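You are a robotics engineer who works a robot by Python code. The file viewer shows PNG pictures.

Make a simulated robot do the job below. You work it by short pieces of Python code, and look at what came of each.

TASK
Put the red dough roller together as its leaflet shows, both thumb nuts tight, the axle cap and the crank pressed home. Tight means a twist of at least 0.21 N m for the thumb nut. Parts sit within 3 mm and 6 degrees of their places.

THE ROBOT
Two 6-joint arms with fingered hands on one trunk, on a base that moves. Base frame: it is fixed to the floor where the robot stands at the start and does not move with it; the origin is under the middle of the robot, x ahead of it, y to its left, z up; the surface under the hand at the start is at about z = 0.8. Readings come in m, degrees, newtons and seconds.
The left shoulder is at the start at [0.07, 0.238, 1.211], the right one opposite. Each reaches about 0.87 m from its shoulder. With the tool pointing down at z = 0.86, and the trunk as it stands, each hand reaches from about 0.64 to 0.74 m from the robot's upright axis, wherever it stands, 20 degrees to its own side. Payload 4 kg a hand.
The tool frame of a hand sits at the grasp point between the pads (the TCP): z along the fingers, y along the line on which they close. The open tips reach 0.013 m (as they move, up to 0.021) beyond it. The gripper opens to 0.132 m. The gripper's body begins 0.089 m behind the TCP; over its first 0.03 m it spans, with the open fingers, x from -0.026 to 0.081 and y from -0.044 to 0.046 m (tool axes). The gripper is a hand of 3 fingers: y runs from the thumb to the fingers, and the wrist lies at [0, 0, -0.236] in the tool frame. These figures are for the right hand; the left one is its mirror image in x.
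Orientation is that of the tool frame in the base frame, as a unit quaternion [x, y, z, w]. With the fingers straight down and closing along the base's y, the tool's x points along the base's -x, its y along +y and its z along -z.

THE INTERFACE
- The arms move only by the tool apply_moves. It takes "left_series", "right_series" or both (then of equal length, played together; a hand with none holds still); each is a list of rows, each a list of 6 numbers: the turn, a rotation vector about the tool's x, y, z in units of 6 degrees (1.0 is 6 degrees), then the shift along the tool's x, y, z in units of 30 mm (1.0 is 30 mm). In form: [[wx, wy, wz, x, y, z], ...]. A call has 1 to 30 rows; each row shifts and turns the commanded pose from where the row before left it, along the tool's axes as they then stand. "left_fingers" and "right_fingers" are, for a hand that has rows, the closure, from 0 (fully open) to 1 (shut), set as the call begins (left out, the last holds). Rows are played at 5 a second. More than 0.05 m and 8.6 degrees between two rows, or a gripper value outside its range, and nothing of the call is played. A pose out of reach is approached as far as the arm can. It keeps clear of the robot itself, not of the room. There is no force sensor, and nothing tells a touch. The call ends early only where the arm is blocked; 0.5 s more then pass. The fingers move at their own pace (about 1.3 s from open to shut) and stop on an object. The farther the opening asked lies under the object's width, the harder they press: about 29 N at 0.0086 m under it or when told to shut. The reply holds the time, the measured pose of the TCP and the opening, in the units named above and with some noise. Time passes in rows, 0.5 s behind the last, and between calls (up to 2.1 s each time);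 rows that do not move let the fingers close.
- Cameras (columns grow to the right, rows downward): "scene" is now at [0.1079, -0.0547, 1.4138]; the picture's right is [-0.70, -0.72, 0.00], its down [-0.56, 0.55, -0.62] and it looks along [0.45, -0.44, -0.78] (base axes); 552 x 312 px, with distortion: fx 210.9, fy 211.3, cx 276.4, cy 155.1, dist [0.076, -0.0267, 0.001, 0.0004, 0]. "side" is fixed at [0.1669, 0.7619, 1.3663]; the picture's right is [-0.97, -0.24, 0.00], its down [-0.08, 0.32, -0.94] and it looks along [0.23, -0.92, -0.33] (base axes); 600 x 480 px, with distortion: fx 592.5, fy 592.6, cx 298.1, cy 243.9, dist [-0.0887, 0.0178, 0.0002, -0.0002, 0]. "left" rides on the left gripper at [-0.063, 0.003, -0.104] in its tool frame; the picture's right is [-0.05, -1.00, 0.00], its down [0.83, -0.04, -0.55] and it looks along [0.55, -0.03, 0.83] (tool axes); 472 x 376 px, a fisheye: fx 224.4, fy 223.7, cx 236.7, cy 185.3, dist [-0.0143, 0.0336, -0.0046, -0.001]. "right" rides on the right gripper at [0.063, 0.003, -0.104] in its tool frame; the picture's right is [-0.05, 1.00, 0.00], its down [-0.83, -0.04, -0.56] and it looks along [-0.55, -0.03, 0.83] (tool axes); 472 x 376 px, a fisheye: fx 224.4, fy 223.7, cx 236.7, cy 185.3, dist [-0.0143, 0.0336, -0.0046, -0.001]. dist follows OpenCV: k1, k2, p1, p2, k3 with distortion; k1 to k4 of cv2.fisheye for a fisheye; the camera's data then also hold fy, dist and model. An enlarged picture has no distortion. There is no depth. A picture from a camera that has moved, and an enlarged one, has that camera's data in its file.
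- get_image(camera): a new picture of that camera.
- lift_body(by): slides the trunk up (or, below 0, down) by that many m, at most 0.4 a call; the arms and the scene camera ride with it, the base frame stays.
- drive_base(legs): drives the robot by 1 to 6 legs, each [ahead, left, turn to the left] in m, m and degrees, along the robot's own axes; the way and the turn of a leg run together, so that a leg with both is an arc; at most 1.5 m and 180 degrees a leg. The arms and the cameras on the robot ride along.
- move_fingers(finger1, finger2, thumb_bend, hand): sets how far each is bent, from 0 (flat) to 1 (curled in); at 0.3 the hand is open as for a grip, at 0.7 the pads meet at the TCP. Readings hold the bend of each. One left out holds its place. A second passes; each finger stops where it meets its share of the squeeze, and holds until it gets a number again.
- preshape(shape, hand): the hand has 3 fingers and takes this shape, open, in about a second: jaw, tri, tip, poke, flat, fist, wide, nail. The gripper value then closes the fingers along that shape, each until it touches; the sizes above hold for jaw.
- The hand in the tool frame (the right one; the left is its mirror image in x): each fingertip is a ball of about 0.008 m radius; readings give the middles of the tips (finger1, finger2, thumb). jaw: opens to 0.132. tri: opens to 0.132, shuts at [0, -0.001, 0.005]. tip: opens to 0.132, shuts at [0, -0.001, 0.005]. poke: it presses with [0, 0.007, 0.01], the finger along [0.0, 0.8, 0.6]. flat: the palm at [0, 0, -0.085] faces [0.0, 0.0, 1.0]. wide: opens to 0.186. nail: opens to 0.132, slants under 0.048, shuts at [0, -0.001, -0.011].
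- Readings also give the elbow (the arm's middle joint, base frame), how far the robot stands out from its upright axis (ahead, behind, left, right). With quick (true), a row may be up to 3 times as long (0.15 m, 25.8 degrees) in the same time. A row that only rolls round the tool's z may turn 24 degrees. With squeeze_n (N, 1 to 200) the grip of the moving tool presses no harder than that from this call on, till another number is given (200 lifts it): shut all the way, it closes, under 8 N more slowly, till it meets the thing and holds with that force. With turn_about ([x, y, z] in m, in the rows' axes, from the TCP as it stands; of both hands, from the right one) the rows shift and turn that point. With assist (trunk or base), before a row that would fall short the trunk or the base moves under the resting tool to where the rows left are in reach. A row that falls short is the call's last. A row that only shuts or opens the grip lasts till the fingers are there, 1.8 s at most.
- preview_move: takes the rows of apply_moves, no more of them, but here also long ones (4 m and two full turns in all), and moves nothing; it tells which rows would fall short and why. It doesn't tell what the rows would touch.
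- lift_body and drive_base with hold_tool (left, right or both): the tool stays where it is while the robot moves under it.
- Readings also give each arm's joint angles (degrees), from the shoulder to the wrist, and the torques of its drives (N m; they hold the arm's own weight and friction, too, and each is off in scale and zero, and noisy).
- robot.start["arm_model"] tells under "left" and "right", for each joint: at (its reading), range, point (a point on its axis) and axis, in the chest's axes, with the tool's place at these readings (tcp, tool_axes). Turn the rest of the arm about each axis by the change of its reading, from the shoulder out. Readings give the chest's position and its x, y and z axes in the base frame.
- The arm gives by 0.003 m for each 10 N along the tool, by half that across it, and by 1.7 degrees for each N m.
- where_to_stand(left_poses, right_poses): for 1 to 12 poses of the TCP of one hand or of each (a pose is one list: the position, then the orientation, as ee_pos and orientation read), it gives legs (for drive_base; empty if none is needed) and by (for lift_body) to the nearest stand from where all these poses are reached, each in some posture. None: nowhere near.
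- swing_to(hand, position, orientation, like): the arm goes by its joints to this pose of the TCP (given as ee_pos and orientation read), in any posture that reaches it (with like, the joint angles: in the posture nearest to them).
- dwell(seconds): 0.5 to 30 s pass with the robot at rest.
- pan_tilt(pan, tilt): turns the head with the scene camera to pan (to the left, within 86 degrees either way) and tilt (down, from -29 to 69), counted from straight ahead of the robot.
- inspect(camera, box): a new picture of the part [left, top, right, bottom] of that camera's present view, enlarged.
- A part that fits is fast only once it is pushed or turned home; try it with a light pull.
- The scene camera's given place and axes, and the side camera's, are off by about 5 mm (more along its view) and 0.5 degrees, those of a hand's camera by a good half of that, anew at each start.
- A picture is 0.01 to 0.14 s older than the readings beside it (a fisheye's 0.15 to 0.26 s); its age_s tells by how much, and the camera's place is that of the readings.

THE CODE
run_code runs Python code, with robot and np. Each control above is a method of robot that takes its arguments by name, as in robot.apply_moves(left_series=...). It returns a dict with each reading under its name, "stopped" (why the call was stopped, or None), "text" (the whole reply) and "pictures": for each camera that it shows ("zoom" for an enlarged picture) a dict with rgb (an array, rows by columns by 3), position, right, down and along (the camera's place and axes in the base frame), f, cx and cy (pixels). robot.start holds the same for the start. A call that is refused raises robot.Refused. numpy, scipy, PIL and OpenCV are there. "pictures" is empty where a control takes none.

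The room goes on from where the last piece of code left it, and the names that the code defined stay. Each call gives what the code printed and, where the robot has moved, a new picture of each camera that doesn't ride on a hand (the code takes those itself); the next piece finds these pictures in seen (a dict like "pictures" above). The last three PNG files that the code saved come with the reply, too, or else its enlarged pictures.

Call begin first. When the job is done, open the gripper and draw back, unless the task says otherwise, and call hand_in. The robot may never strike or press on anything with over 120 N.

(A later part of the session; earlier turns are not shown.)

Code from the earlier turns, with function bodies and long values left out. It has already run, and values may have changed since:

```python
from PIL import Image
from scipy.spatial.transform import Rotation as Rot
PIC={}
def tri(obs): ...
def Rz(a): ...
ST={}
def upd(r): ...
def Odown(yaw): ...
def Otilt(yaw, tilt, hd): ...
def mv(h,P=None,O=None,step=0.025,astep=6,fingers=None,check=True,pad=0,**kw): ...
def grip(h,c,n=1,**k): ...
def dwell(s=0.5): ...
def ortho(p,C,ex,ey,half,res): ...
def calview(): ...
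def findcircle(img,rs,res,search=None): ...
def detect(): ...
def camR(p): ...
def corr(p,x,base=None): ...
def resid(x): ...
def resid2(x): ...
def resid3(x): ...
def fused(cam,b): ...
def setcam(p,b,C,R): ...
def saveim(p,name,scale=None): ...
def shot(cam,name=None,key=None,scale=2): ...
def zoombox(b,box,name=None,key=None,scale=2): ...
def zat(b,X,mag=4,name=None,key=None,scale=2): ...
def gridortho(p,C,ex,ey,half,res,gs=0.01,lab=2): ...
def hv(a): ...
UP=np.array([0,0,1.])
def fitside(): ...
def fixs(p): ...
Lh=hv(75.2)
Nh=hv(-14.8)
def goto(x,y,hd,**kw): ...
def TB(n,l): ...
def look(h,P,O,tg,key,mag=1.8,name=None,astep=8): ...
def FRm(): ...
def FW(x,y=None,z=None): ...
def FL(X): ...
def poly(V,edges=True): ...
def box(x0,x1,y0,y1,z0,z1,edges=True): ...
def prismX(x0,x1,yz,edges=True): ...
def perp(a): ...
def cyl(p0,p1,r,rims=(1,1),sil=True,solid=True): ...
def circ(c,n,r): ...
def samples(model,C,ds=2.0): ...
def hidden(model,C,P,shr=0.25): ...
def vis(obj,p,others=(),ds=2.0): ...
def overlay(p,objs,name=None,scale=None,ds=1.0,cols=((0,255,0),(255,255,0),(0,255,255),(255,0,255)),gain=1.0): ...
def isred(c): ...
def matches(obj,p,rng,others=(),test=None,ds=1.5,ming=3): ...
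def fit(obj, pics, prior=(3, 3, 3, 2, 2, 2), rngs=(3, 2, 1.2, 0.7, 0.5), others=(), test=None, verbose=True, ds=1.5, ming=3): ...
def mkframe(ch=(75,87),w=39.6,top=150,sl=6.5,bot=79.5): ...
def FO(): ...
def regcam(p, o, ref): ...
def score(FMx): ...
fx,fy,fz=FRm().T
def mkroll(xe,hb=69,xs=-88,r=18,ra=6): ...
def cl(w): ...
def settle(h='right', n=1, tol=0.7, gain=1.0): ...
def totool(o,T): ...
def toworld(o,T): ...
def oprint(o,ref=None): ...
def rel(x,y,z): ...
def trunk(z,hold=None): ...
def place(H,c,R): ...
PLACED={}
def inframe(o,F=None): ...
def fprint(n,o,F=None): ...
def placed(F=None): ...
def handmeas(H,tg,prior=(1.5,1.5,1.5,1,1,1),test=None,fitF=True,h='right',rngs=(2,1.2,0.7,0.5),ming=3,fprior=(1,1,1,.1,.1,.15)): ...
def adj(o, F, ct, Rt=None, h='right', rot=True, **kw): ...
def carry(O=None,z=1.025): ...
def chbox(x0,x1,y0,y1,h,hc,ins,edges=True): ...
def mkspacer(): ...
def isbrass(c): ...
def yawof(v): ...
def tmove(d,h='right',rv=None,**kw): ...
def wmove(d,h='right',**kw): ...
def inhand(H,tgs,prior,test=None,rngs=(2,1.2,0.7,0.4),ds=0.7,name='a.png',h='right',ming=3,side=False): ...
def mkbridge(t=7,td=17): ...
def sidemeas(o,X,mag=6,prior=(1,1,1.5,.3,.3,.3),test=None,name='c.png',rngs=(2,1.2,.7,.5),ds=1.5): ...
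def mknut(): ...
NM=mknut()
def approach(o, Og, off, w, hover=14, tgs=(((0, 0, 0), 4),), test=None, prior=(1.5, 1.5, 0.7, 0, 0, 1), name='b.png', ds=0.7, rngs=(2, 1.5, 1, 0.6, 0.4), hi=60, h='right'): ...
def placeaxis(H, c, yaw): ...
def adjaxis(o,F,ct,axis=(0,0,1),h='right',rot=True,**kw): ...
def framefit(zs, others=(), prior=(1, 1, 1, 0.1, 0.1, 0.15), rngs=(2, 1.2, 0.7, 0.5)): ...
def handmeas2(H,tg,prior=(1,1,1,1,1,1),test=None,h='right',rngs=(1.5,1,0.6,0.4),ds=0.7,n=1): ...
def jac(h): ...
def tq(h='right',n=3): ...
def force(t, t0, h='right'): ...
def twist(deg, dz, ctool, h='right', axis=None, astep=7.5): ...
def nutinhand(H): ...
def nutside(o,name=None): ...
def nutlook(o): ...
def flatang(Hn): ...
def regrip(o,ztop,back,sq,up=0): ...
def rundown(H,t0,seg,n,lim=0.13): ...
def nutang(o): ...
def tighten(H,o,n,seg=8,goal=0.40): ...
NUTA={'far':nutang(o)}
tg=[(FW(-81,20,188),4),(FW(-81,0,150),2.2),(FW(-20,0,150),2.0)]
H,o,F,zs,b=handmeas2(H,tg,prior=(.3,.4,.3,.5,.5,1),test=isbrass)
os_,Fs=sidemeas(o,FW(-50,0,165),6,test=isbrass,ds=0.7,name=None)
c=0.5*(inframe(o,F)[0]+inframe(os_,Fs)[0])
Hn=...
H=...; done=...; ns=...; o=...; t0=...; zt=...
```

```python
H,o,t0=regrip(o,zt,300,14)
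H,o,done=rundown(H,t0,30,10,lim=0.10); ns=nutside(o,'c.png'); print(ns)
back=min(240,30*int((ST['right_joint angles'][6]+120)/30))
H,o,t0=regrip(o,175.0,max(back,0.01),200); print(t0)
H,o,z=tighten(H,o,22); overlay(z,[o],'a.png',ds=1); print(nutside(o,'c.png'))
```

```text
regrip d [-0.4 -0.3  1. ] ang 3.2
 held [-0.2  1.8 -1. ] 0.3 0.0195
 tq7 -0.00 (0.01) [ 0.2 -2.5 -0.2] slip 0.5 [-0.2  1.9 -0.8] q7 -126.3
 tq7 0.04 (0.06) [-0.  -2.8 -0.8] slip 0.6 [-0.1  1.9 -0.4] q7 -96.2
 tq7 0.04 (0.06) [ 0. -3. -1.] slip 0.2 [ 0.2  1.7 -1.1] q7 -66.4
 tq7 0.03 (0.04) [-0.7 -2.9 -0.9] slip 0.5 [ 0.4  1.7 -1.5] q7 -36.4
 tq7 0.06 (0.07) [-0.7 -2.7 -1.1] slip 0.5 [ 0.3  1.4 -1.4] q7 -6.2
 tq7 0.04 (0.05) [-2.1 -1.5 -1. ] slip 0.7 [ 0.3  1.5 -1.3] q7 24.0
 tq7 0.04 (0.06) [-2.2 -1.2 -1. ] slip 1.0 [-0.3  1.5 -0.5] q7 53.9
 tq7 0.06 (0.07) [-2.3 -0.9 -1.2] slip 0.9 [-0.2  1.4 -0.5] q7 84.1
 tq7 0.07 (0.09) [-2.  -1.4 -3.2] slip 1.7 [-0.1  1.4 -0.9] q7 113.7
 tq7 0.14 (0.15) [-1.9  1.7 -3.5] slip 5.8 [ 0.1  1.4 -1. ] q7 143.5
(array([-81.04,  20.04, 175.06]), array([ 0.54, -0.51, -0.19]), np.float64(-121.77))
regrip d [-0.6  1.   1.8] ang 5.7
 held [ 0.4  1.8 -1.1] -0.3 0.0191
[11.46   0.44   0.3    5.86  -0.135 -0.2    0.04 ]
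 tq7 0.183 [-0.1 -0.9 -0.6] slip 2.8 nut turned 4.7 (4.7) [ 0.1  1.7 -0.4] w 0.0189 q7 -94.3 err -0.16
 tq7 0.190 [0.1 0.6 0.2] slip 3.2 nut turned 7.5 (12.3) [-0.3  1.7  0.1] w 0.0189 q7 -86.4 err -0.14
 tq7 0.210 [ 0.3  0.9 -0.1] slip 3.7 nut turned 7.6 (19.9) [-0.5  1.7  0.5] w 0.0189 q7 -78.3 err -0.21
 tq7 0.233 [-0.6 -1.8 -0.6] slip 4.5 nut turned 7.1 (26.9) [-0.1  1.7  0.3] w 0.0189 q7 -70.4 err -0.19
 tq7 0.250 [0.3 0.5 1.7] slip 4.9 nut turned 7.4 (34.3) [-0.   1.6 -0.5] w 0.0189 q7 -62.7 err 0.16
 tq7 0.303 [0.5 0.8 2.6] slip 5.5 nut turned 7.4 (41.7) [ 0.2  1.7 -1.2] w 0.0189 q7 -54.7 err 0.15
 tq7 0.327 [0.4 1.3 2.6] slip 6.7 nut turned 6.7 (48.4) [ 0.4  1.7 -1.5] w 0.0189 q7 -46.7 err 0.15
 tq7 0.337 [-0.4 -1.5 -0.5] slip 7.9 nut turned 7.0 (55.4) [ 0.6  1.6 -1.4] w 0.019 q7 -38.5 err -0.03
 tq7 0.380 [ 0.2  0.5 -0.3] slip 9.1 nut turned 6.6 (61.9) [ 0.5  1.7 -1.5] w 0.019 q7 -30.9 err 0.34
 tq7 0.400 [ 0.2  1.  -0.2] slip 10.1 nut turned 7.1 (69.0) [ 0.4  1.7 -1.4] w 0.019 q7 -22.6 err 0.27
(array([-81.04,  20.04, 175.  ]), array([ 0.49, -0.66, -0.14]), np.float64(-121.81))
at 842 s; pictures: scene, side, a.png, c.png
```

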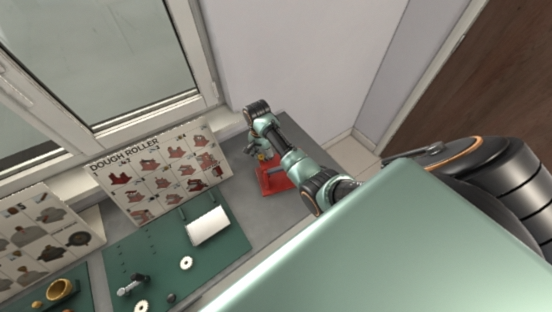

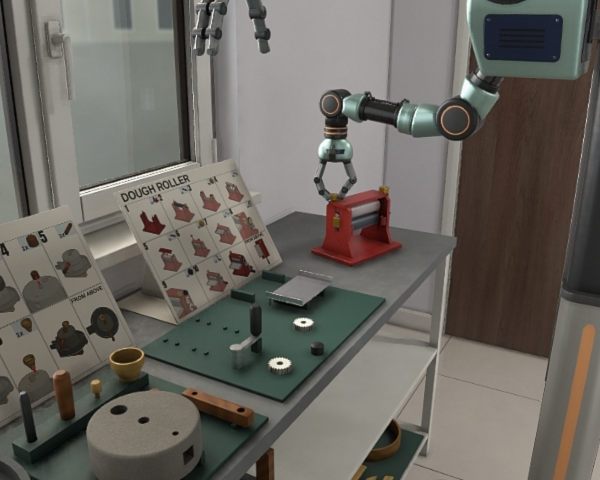

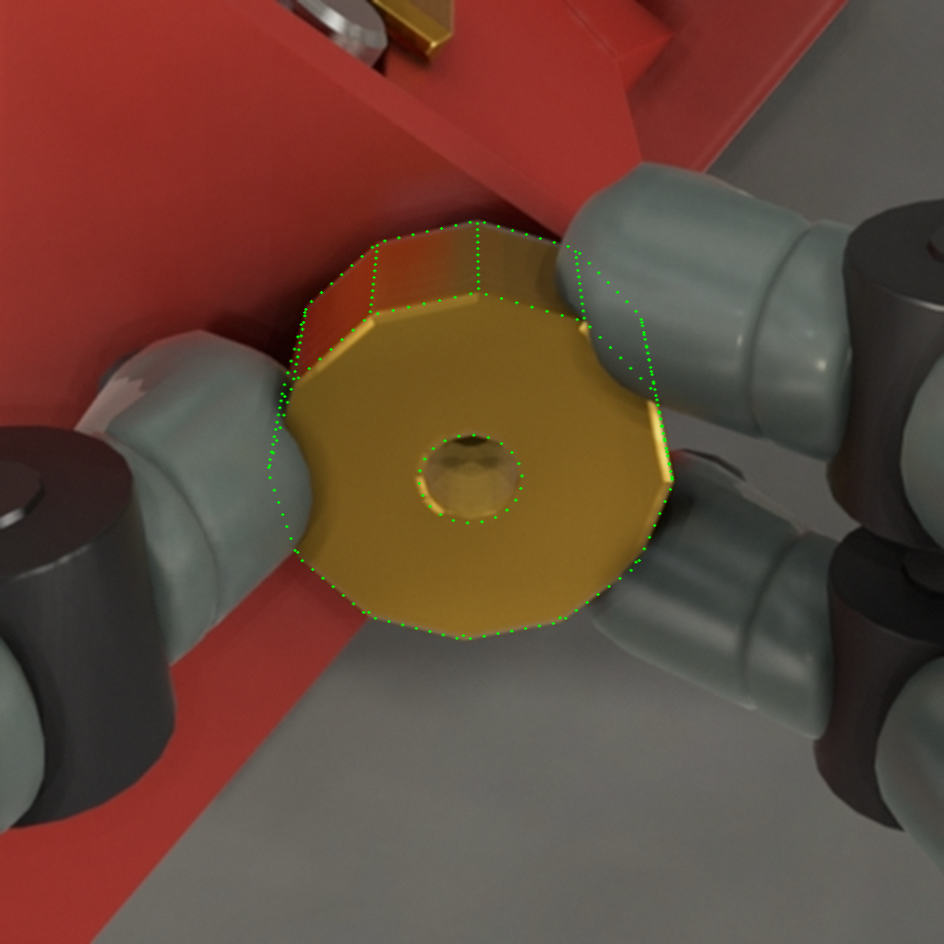

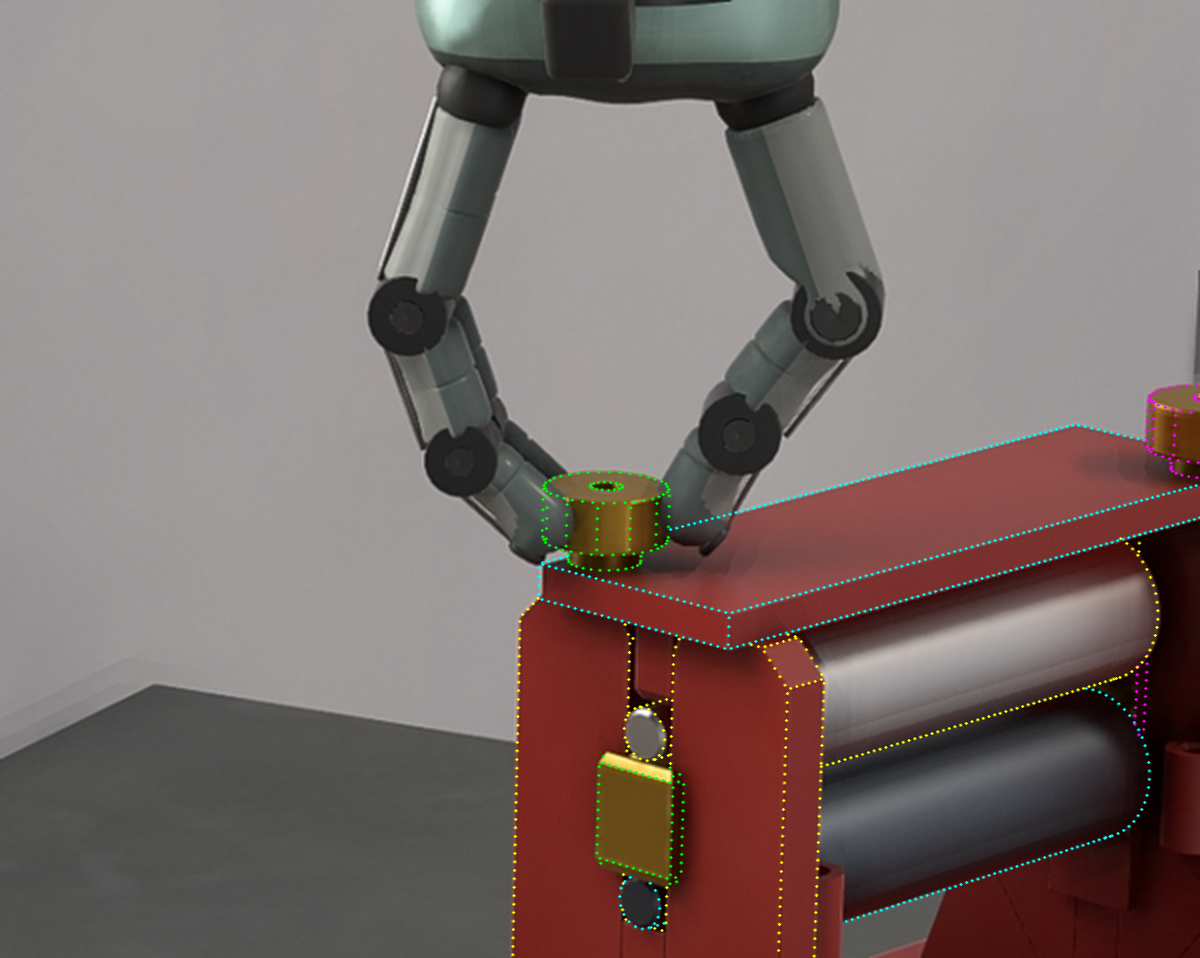

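```python
twist(-5,0,H[1]*1e3*[1,1,0])
grip('right',cl(0.05),2); print(tq(n=2))
o,Hn,z=nutlook(o); NUTA['near']=nutang(o); print(NUTA)
wmove([0,0,45],step=0.012)
PLACED['nutn']=(NM,np.array([-81,20,175.]),Rz(np.radians(NUTA['near'])))
A=PIC['br23']; B=PIC['brs']; TP={}
for n,a,b_ in [('fl',(827,311),(951,647)),('fr',(62,367),(1193,465)),('rl',(708,683),(666,579)),('rr',(233,707),(925,407)),('flb',(805,291),(953,690))]:
    TP[n],e=tri([(A,*a),(B,*b_)]); print(n,TP[n],e,round(TP[n]@Nh,4),round(TP[n]@Lh,4))
ct=(TP['fl']+TP['fr']+TP['rl']+TP['rr'])/4; print(ct,yawof(TP['fr']+TP['rr']-TP['fl']-TP['rl']))
z=zat(shot('side'),TP['rl']-0.04*Nh-UP*0.01,6,key='trs')
RT=Rz(np.radians(-105.0))
Image.fromarray(gridortho(z,(TP['fl']+TP['rl'])/2,-RT[:,1],-UP,(0.055,0.04),0.0001,0.005,1)).save('a.png')
```

```text
[11.6    0.625  0.28   5.815 -0.105 -0.205  0.02 ]
{'far': np.float64(-159.9497044143341), 'near': np.float64(139.78098964099186)}
fl [ 0.4336 -0.3401  0.844 ] [0.2, 0.2] 0.5061 -0.218
fr [ 0.3959 -0.4815  0.843 ] [0.0, 0.0] 0.5058 -0.3643
rl [ 0.5196 -0.3634  0.8443] [0.7, 0.7] 0.5952 -0.2186
rr [ 0.482  -0.5044  0.8437] [0.4, 0.4] 0.5949 -0.3645
flb [ 0.4333 -0.3401  0.8316] [0.5, 0.5] 0.5058 -0.2181
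[ 0.4578 -0.4223  0.8438] -104.92508094829266
at 846 s; pictures: scene, side, a.png
```

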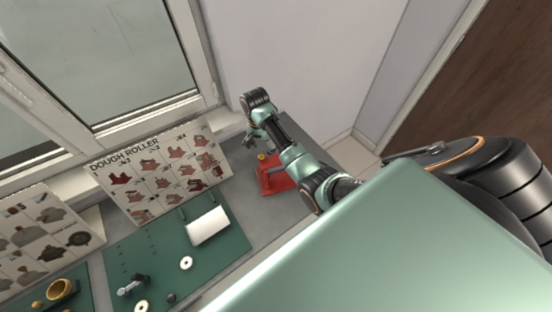

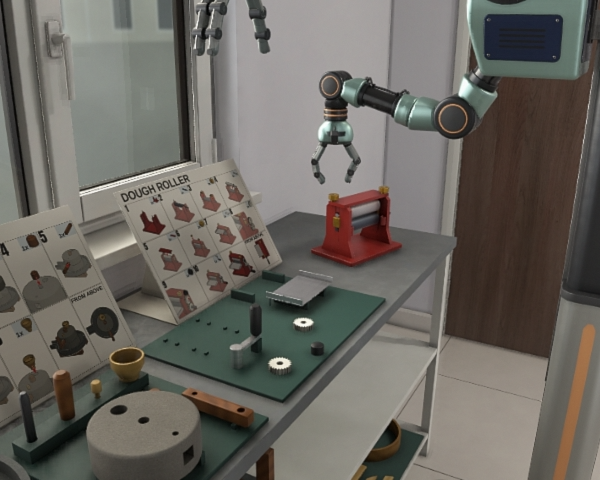

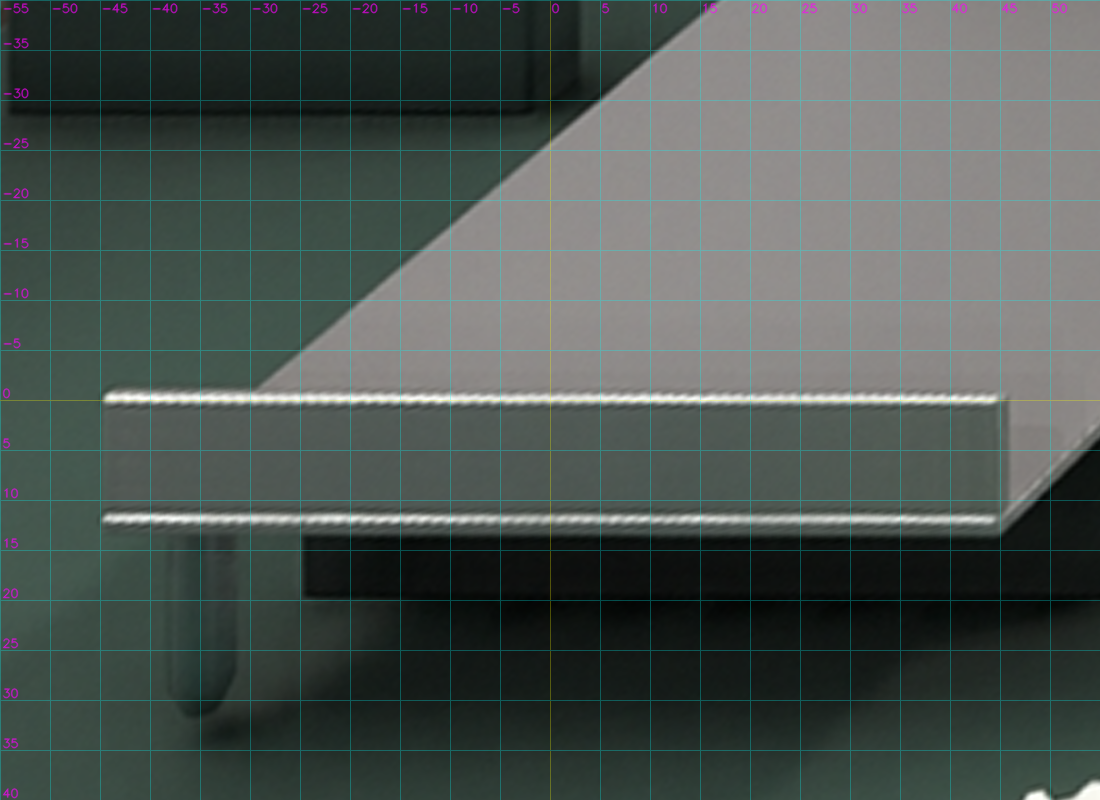

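```python
def mktray(hw=73.7,t=1.5):
    M=[box(-hw,hw,-45,45,0,t),box(-hw,-hw+1.5,-45,45,t,13.5),box(hw-1.5,hw,-45,45,t,13.5)]
    for m in M[1:]: m['ed']=[(a,b) for a,b in m['ed'] if max(a[2],b[2])>5]
    M[0]['ed']=[(a,b) for a,b in M[0]['ed'] if not(abs(a[1]-b[1])>1 and a[2]>1)]
    return M+[cyl([sx*68.5,39,-18],[sx*68.5,39,0],3,(0,0)) for sx in(1,-1)]
TRM=mktray()
carry(Otilt(75,4,-15),z=1.03)
goto(*TB(0.07,-0.04),-14.8); trunk(1.45)
o=(TRM,np.array([ct[0],ct[1],0.8304]),RT)
mv('right',o[1]+UP*0.09,Odown(75),astep=8)
upd(robot.preshape(shape='wide',hand='right'))
for c in (0,0.06,0.12,0.18,0.22,0.26):
    grip('right',c,2); print(c,ST['right_gripper_width'],ST['right_fingertips'])
grip('right',0.08,2); dwell()
b=shot('right','b.png'); zs=[zat(b,o[1],1.7),zat(b,o[1]+RT@[0.07,0,0.01],2.5),zat(b,o[1]+RT@[-0.07,0,0.01],2.5)]
o=fit(o,zs+[PIC['trs']],prior=(1,1,.5,.05,.05,.4),rngs=(2,1.2,.7,.5)); oprint(o); overlay(zs[0],[o],'a.png',ds=2); overlay(PIC['trs'],[o],'c.png',ds=2)
```

```text
stand (0.0538, -0.0605, -15.0, 1.4818)
0 0.1836 [[0.0118, 0.0999, -0.0115], [-0.0122, 0.0999, -0.0104], [-0.0001, -0.1009, -0.0156]]
0.06 0.1759 [[0.012, 0.0962, -0.0083], [-0.0123, 0.0961, -0.0082], [-0.0013, -0.0963, -0.0104]]
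0.12 0.1624 [[0.0118, 0.0903, -0.0045], [-0.0122, 0.0895, -0.0054], [-0.0002, -0.091, -0.0064]]
0.18 0.1506 [[0.0126, 0.0835, -0.001], [-0.0119, 0.0844, -0.0003], [-0.0001, -0.0839, -0.0016]]
0.22 0.1446 [[0.0119, 0.082, 0.0014], [-0.0121, 0.0803, 0.0009], [0.0002, -0.0814, 0.0]]
0.26 0.1332 [[0.0111, 0.077, 0.0035], [-0.0123, 0.0769, 0.0039], [-0.0001, -0.0771, 0.003]]
fit d [ 0.1  -0.64  0.44 -0.07 -0.07 -0.05] n [576, 244, 310, 590] med 0.139
c [ 457.13 -422.25  830.84] X [-0.2597 -0.9657  0.0012] Y [ 0.9657 -0.2597 -0.0012] Z [0.0014 0.0009 1.    ]
at 863 s; pictures: scene, side, b.png, a.png, c.png
```

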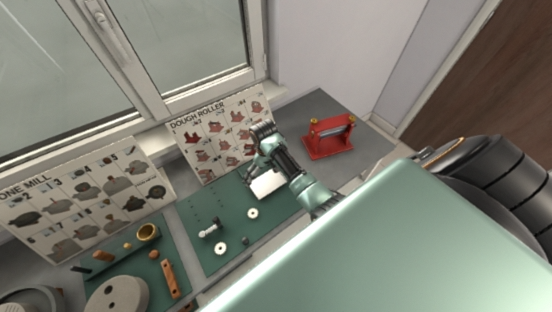

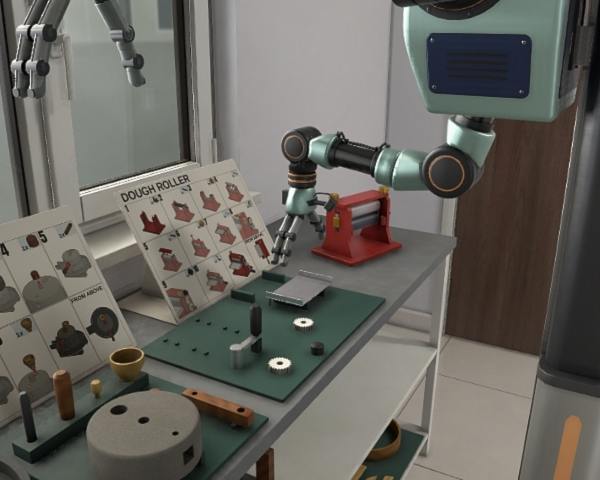

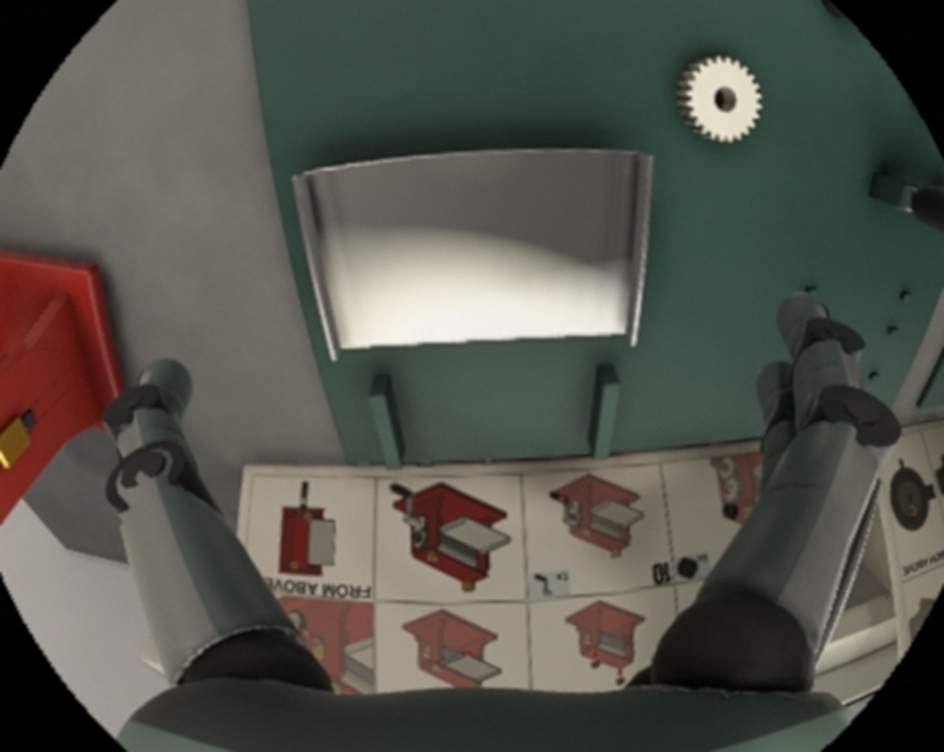

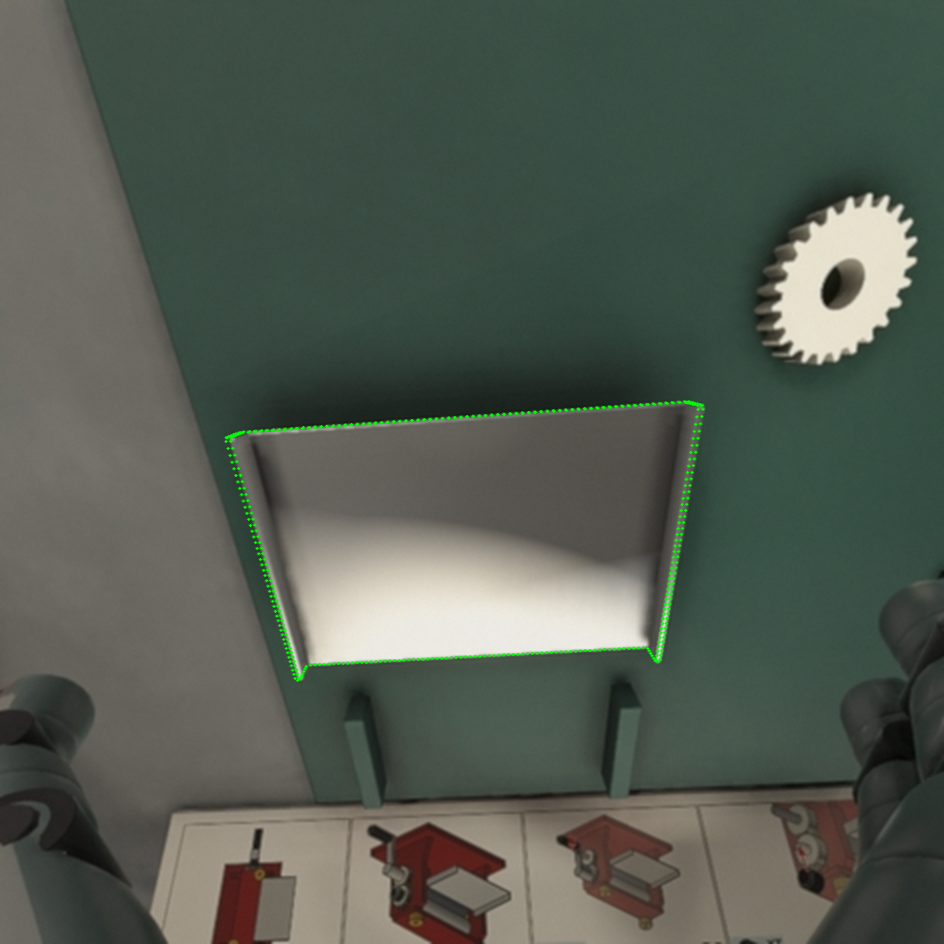

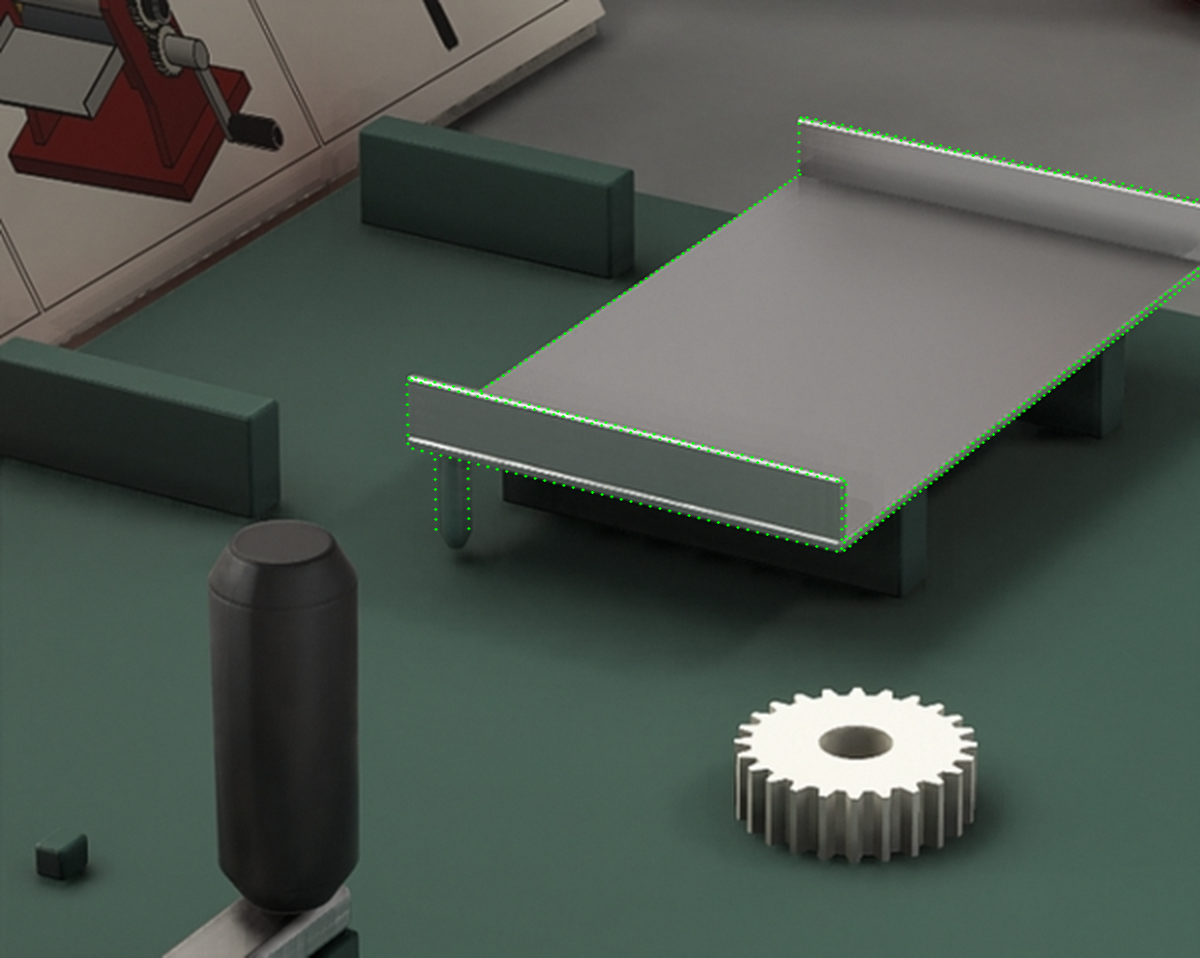

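```python
TRM=mktray(); TRM[3:]=[cyl([sx*68.5,38.3,-18],[sx*68.5,38.3,0],3,(0,0)) for sx in(1,-1)]
o=(TRM,np.array([0.4572,-0.4222,0.8305]),Rz(np.radians(-105.05)))
Og=Odown(74.95); off=np.array([-3,0,9.0]); Pg=o[1]-Og@off*1e-3
mv('right',Pg+UP*0.03,Og,fingers=0.11,step=0.012); dwell()
b=shot('right'); zs=[zat(b,o[1]+RT@[0,0.02,0],1.5),zat(b,o[1]+RT@[0.07,-0.01,0.01],2.2),zat(b,o[1]+RT@[-0.07,-0.01,0.01],2.2),zat(b,o[1]+RT@[0,-0.045,0],2)]
o2=fit(o,zs,prior=(1.5,1.5,1,.05,.05,.4),rngs=(2,1.2,.7,.5)); Ht=totool(o2,b['tool']); oprint(Ht)
d=Ht[1]*1e3-off; assert np.abs(d[:2]).max()<3.5
tmove([d[0],d[1],0]); tmove([0,0,d[2]],step=0.008); dwell()
grip('right',1.0,2,squeeze_n=15); dwell(0.5); print(ST['right_gripper_width'],ST['right_fingertips'])
zat(shot('side'),o[1]+UP*0.02,4,'b.png')
wmove([0,0,25],step=0.005)
H=(TRM,off*1e-3,Ht[2])
TTG=[((0,20,0),1.5),((70,-10,10),2.2),((-70,-10,10),2.2),((0,-45,0),2)]
H,o,zs,b=inhand(H,TTG,(2,2,2,3,2,2),ds=1.5,rngs=(3,2,1.2,.7,.5),side=True); overlay(zs[-1],[o],'c.png',ds=2)
print(ST['right_gripper_width'],ST['right_fingertips'])
```

```text
fit d [-0.54  1.49 -0.38  0.12  0.01 -0.03] n [575, 289, 289, 568] med 0.159
c [-5.39  1.28 39.71] X [-0.0022 -1.     -0.0024] Y [-1.      0.0022 -0.0005] Z [ 0.0006  0.0024 -1.    ]
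0.1444 [[0.0126, 0.0804, 0.0022], [-0.0127, 0.0799, 0.0019], [0.0003, -0.0815, 0.0005]]
fit d [ 1.29 -0.49 -0.89 -1.23  0.2   0.11] n [554, 264, 253, 357, 513] med 0.174
c [-2.52 -1.3   9.89] X [-0.0041 -1.      0.0011] Y [-0.9998  0.0041  0.0208] Z [-0.0209 -0.001  -0.9998]
0.1437 [[0.011, 0.0785, 0.0022], [-0.0127, 0.0799, 0.0019], [0.0002, -0.082, 0.0]]
at 871 s; pictures: scene, side, b.png, a.png, c.png
```

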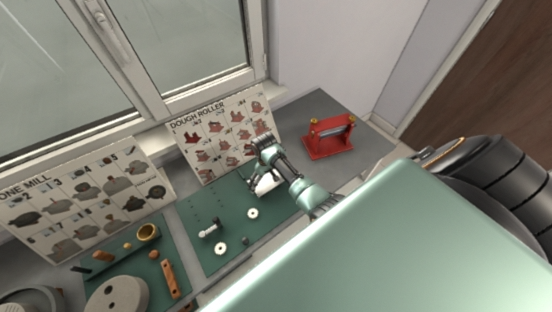

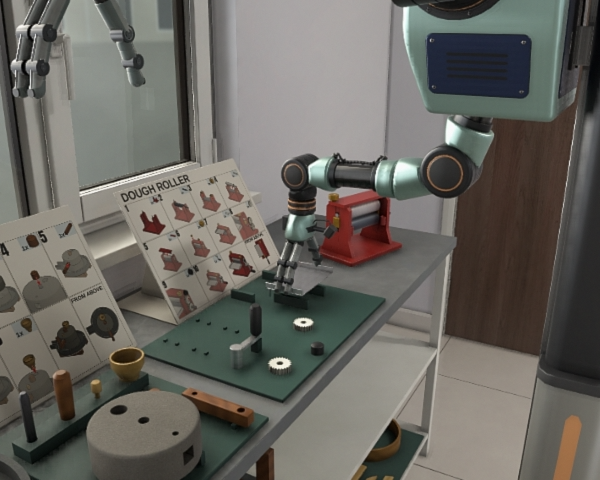

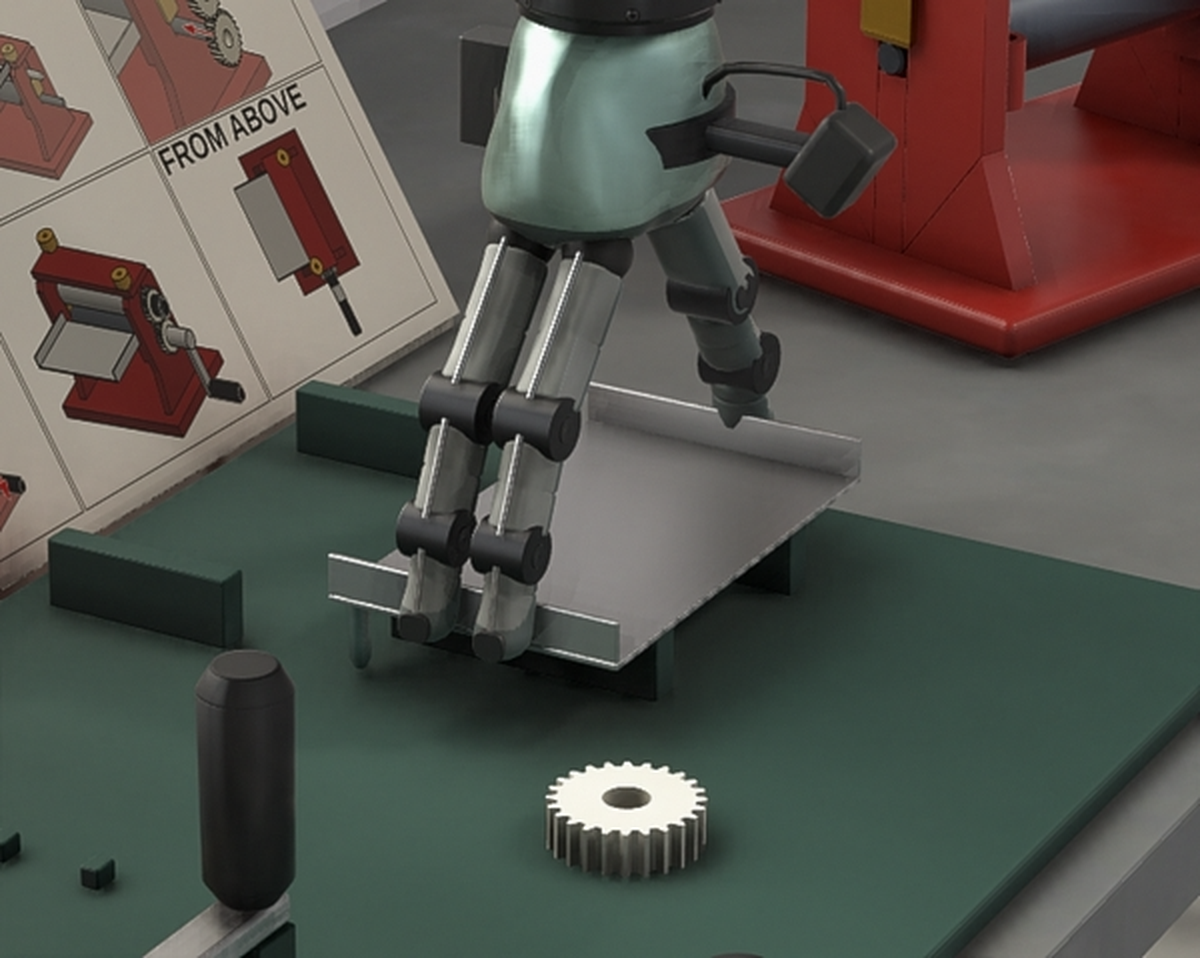

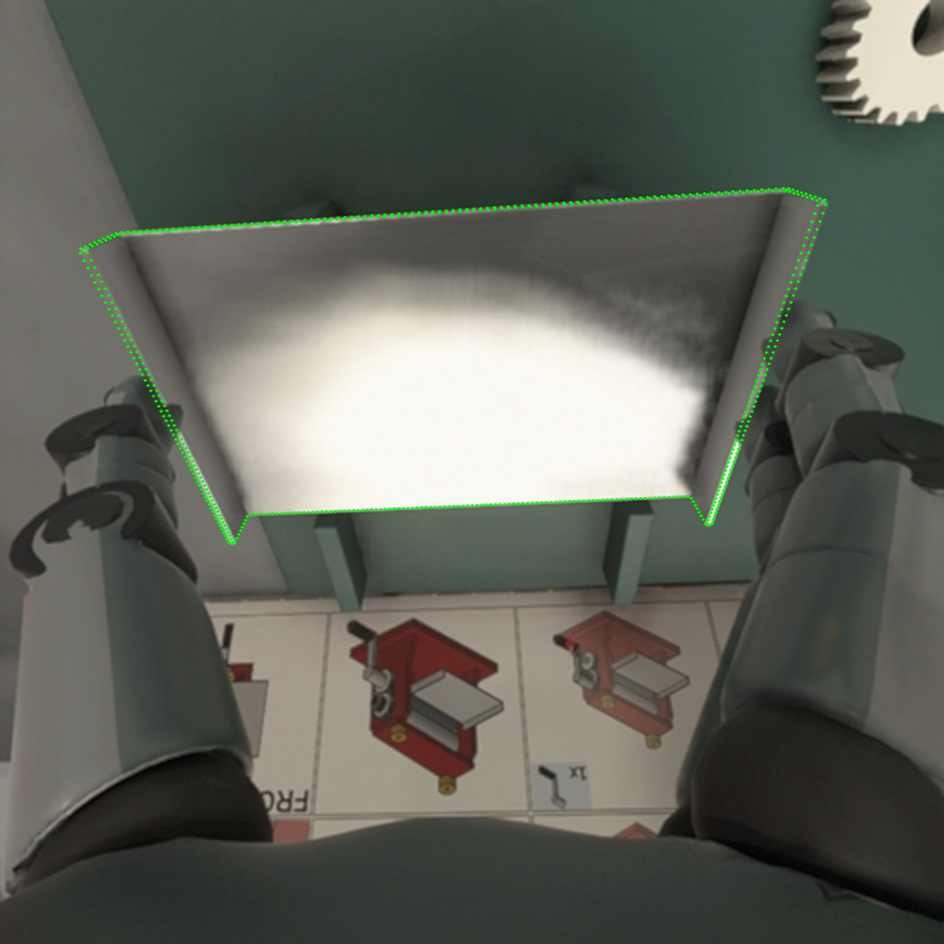

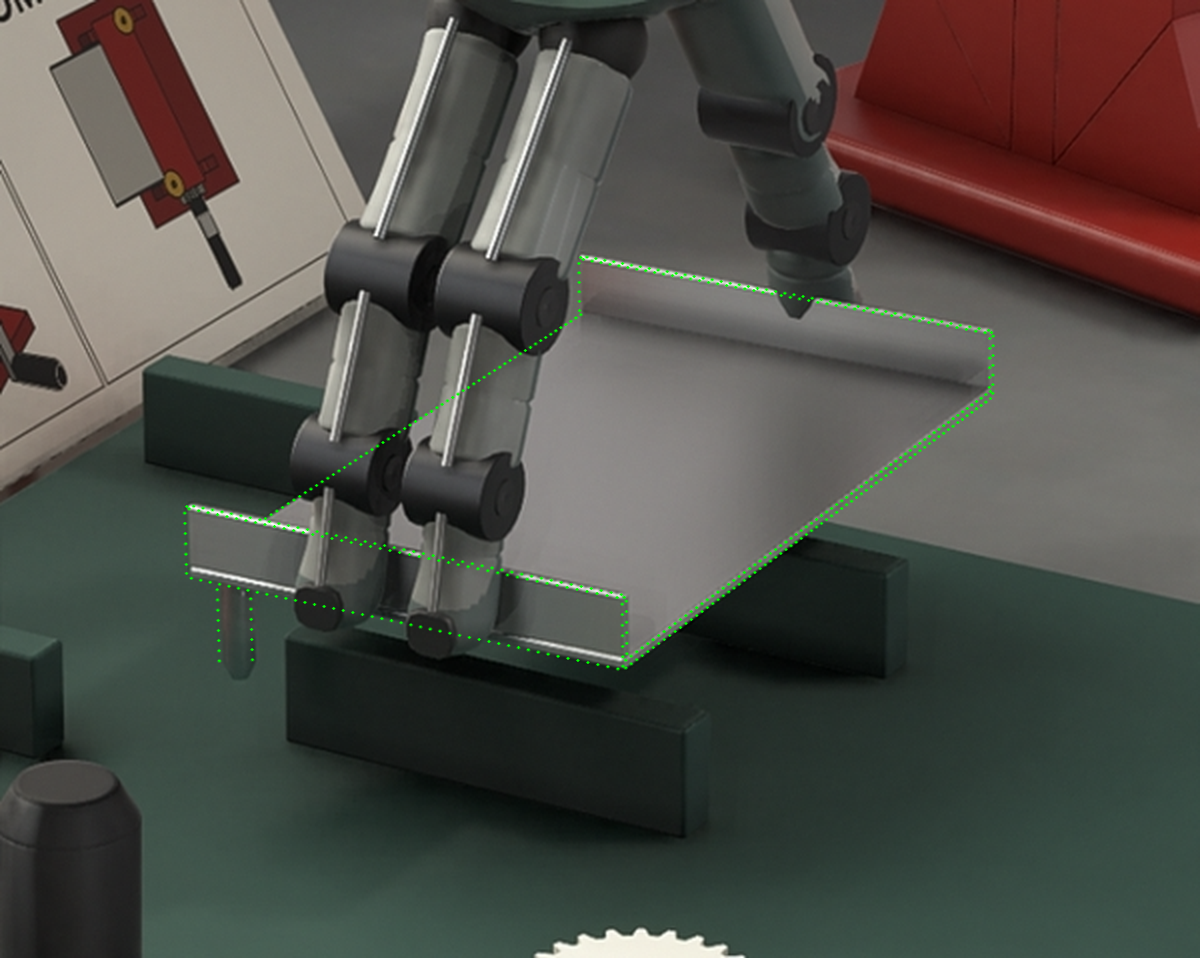

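```python
wmove([0,0,70],step=0.012); trunk(1.485)
carry(Otilt(70,1,-15),z=1.025)
SB3=(*TB(0.04,-0.40),-14.8)
goto(*SB3)
P,O=place(H,FW(0,-125,200),FRm()); mv('right',P,O,step=0.012)
P,O=place(H,FW(0,-125,121),FRm()); mv('right',P,O,step=0.012)
P,O=place(H,FW(0,-105,121),FRm()); mv('right',P,O,step=0.008)
def traymeas(H,prior=(1,1,.7,1,.7,.7)):
    dwell(0.5); b=shot('right'); o=toworld(H,b['tool'])
    zs=[z for z in (zat(b,o[1]+o[2]@np.array(x,float)*1e-3,m) for x,m in TTG) if z is not None]
    zf=[z for z in (zat(b,FW(x),m) for x,m in [((78,-30,135),2.6),((-78,-30,135),2.6),((0,-20,155),1.6)]) if z is not None]
    o=fit(o,zs,prior=prior,others=[FO()]+placed(),rngs=(1.5,1,.6,.4),ds=1.5); F=framefit(zf,[o])
    fprint('part',o,F); c,R=inframe(o,F); print('pegs',c+R@[68.5,38.3,-20],c+R@[-68.5,38.3,-20])
    return totool(o,b['tool']),o,F,zs,zf
H,o,F,zs,zf=traymeas(H); oprint(H)
overlay(zs[0],[o,F]+placed(F),'a.png',ds=2)
os_,Fs=sidemeas(o,FW(0,-50,125),5,rngs=(1.5,1,.6,.5))
```

```text
stand (-0.0659, -0.4021, -14.7, 1.4857)
fit d [-0.17  0.13  0.2   0.81 -0.3  -0.19] n [532, 243, 250, 345] med 0.121
fit d [ 0.03 -0.37  0.53  0.15  0.    0.01] n [212, 181, 423] med 0.078
part in frame [   0.47 -103.93  120.71] X [ 1.     -0.0005  0.0044] Z [-0.0044 -0.0125  0.9999]
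pegs [ 69.0781 -65.4204 101.4847] [-67.9206 -65.3522 100.8866]
c [-2.65 -1.13  9.7 ] X [-0.001  -1.     -0.0042] Y [-1.      0.0009  0.0067] Z [-0.0067  0.0042 -1.    ]
fit d [ 0.74 -0.25 -0.07 -0.04  0.05 -0.04] n [310] med 0.123
fit d [ 1.57  1.11 -0.93 -0.39  0.1   0.17] n [585] med 0.161
side in frame [   1.31 -103.33  120.05] X [1.     0.0032 0.0035] Z [-0.0035 -0.0089  1.    ]
at 885 s; pictures: scene, side, a.png, c.png
```

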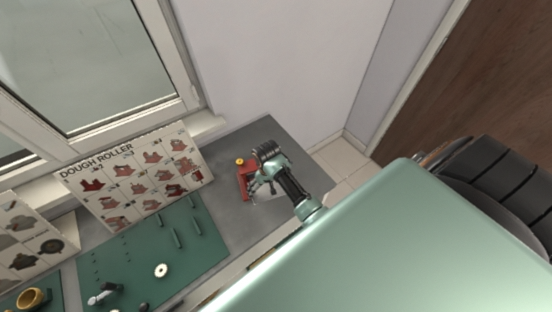

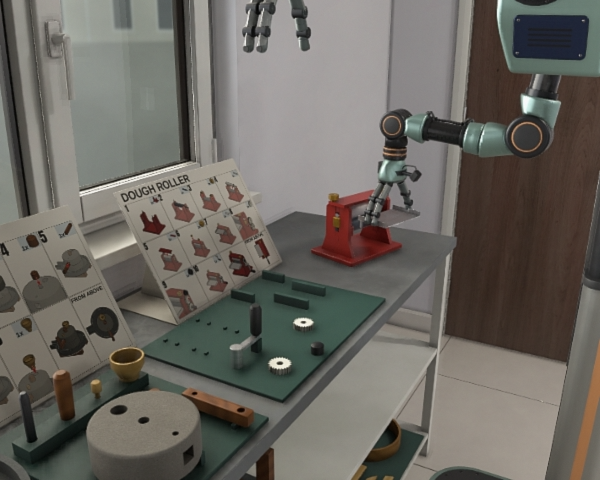

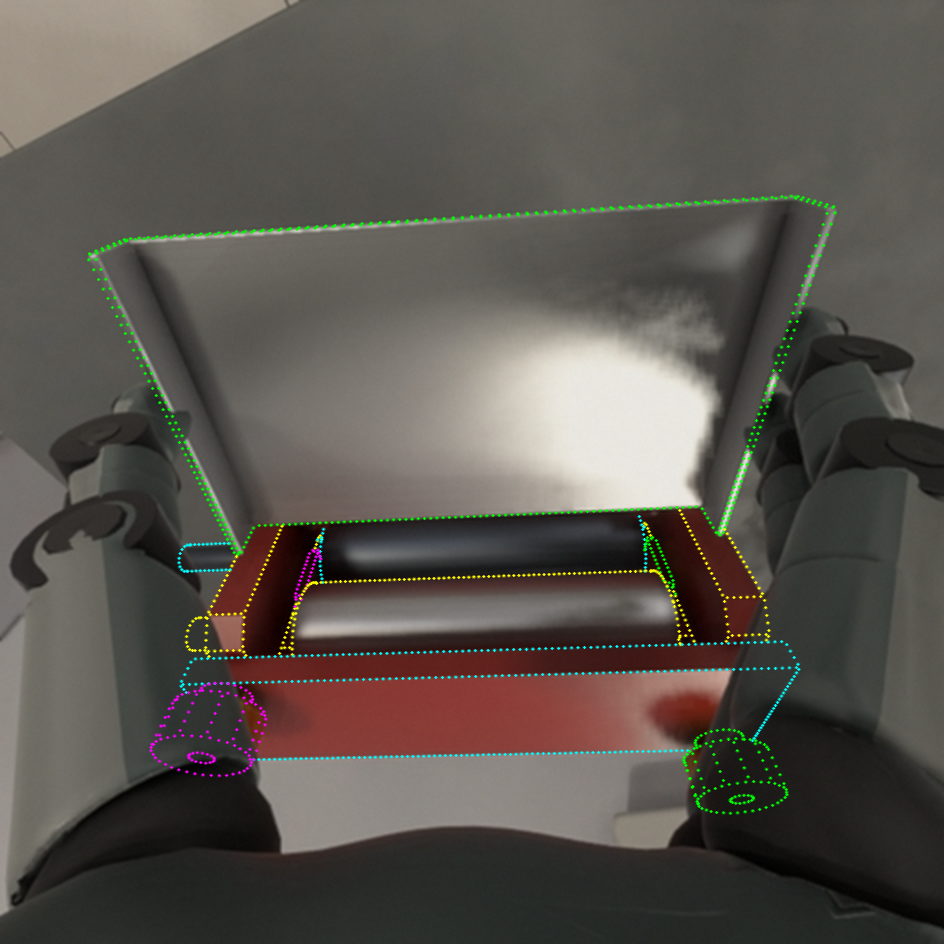

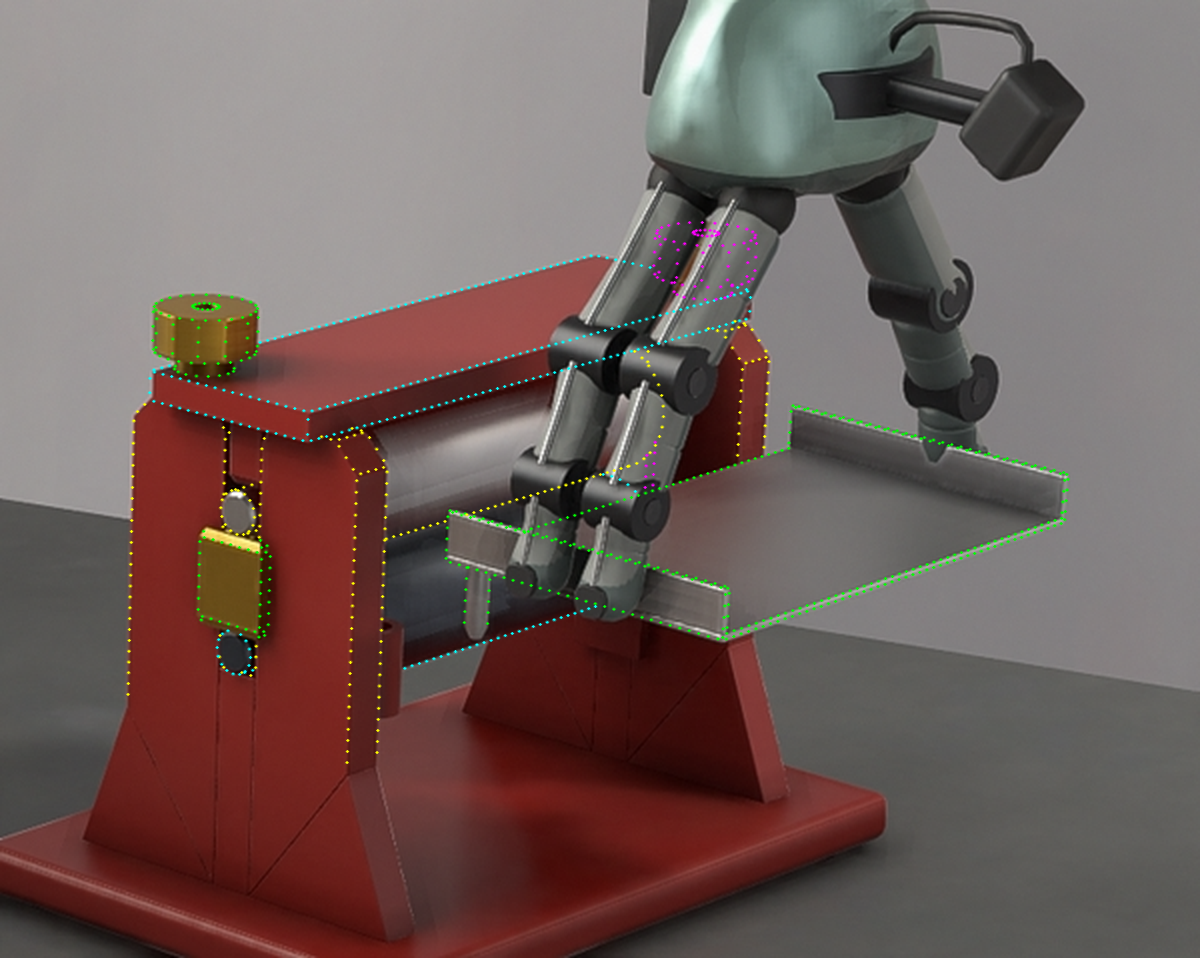

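```python
adj(o,F,(-0.2,-88,121),step=0.005)
H,o,F,zs,zf=traymeas(H,(.5,.5,.4,.5,.4,.4)); t0=tq()
c,R=inframe(o,F); assert abs(c[0])<1.6
adj(o,F,(-0.1,-86,120.5),rot=False); wmove(list(fy*15.6),step=0.002); print(force(tq(),t0))
H,o,F,zs,zf=traymeas(H,(.5,.5,.4,.5,.4,.4))
overlay(zs[0],[o,F]+placed(F),'a.png',ds=2)
os_,Fs=sidemeas(o,FW(-20,-40,115),6,rngs=(1.5,1,.6,.5))
```

```text
fit d [-0.07 -0.01 -0.02 -0.06 -0.1  -0.01] n [524, 234, 254, 346] med 0.142
fit d [ 0.03 -0.34 -0.17  0.16  0.04 -0.  ] n [169, 161, 381] med 0.077
part in frame [ -0.98 -88.35 120.95] X [ 1.     -0.0008  0.0046] Z [-0.0046 -0.0023  1.    ]
pegs [ 67.6384 -50.0591 101.3524] [-69.3601 -49.9441 100.7277]
[ 0.  -0.1 -0.5]
fit d [ 0.03 -0.1  -0.01 -0.45  0.14  0.  ] n [533, 239, 253, 354] med 0.144
fit d [-0.34 -0.14  0.04  0.16  0.09 -0.08] n [143, 119, 322] med 0.106
part in frame [ -0.51 -70.16 120.23] X [ 1.     -0.0005  0.0017] Z [-0.0017  0.0066  1.    ]
pegs [ 68.0414 -32.0222 100.0923] [-68.9584 -31.9577  99.8589]
fit d [ 0.43 -0.59 -0.01 -0.03  0.06 -0.02] n [320] med 0.086
fit d [ 0.85  0.36 -0.54 -0.24 -0.14  0.15] n [537] med 0.175
side in frame [ -0.45 -69.75 119.51] X [1.     0.0011 0.0037] Z [-0.0037  0.0076  1.    ]
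at 893 s; pictures: scene, side, a.png, c.png
```

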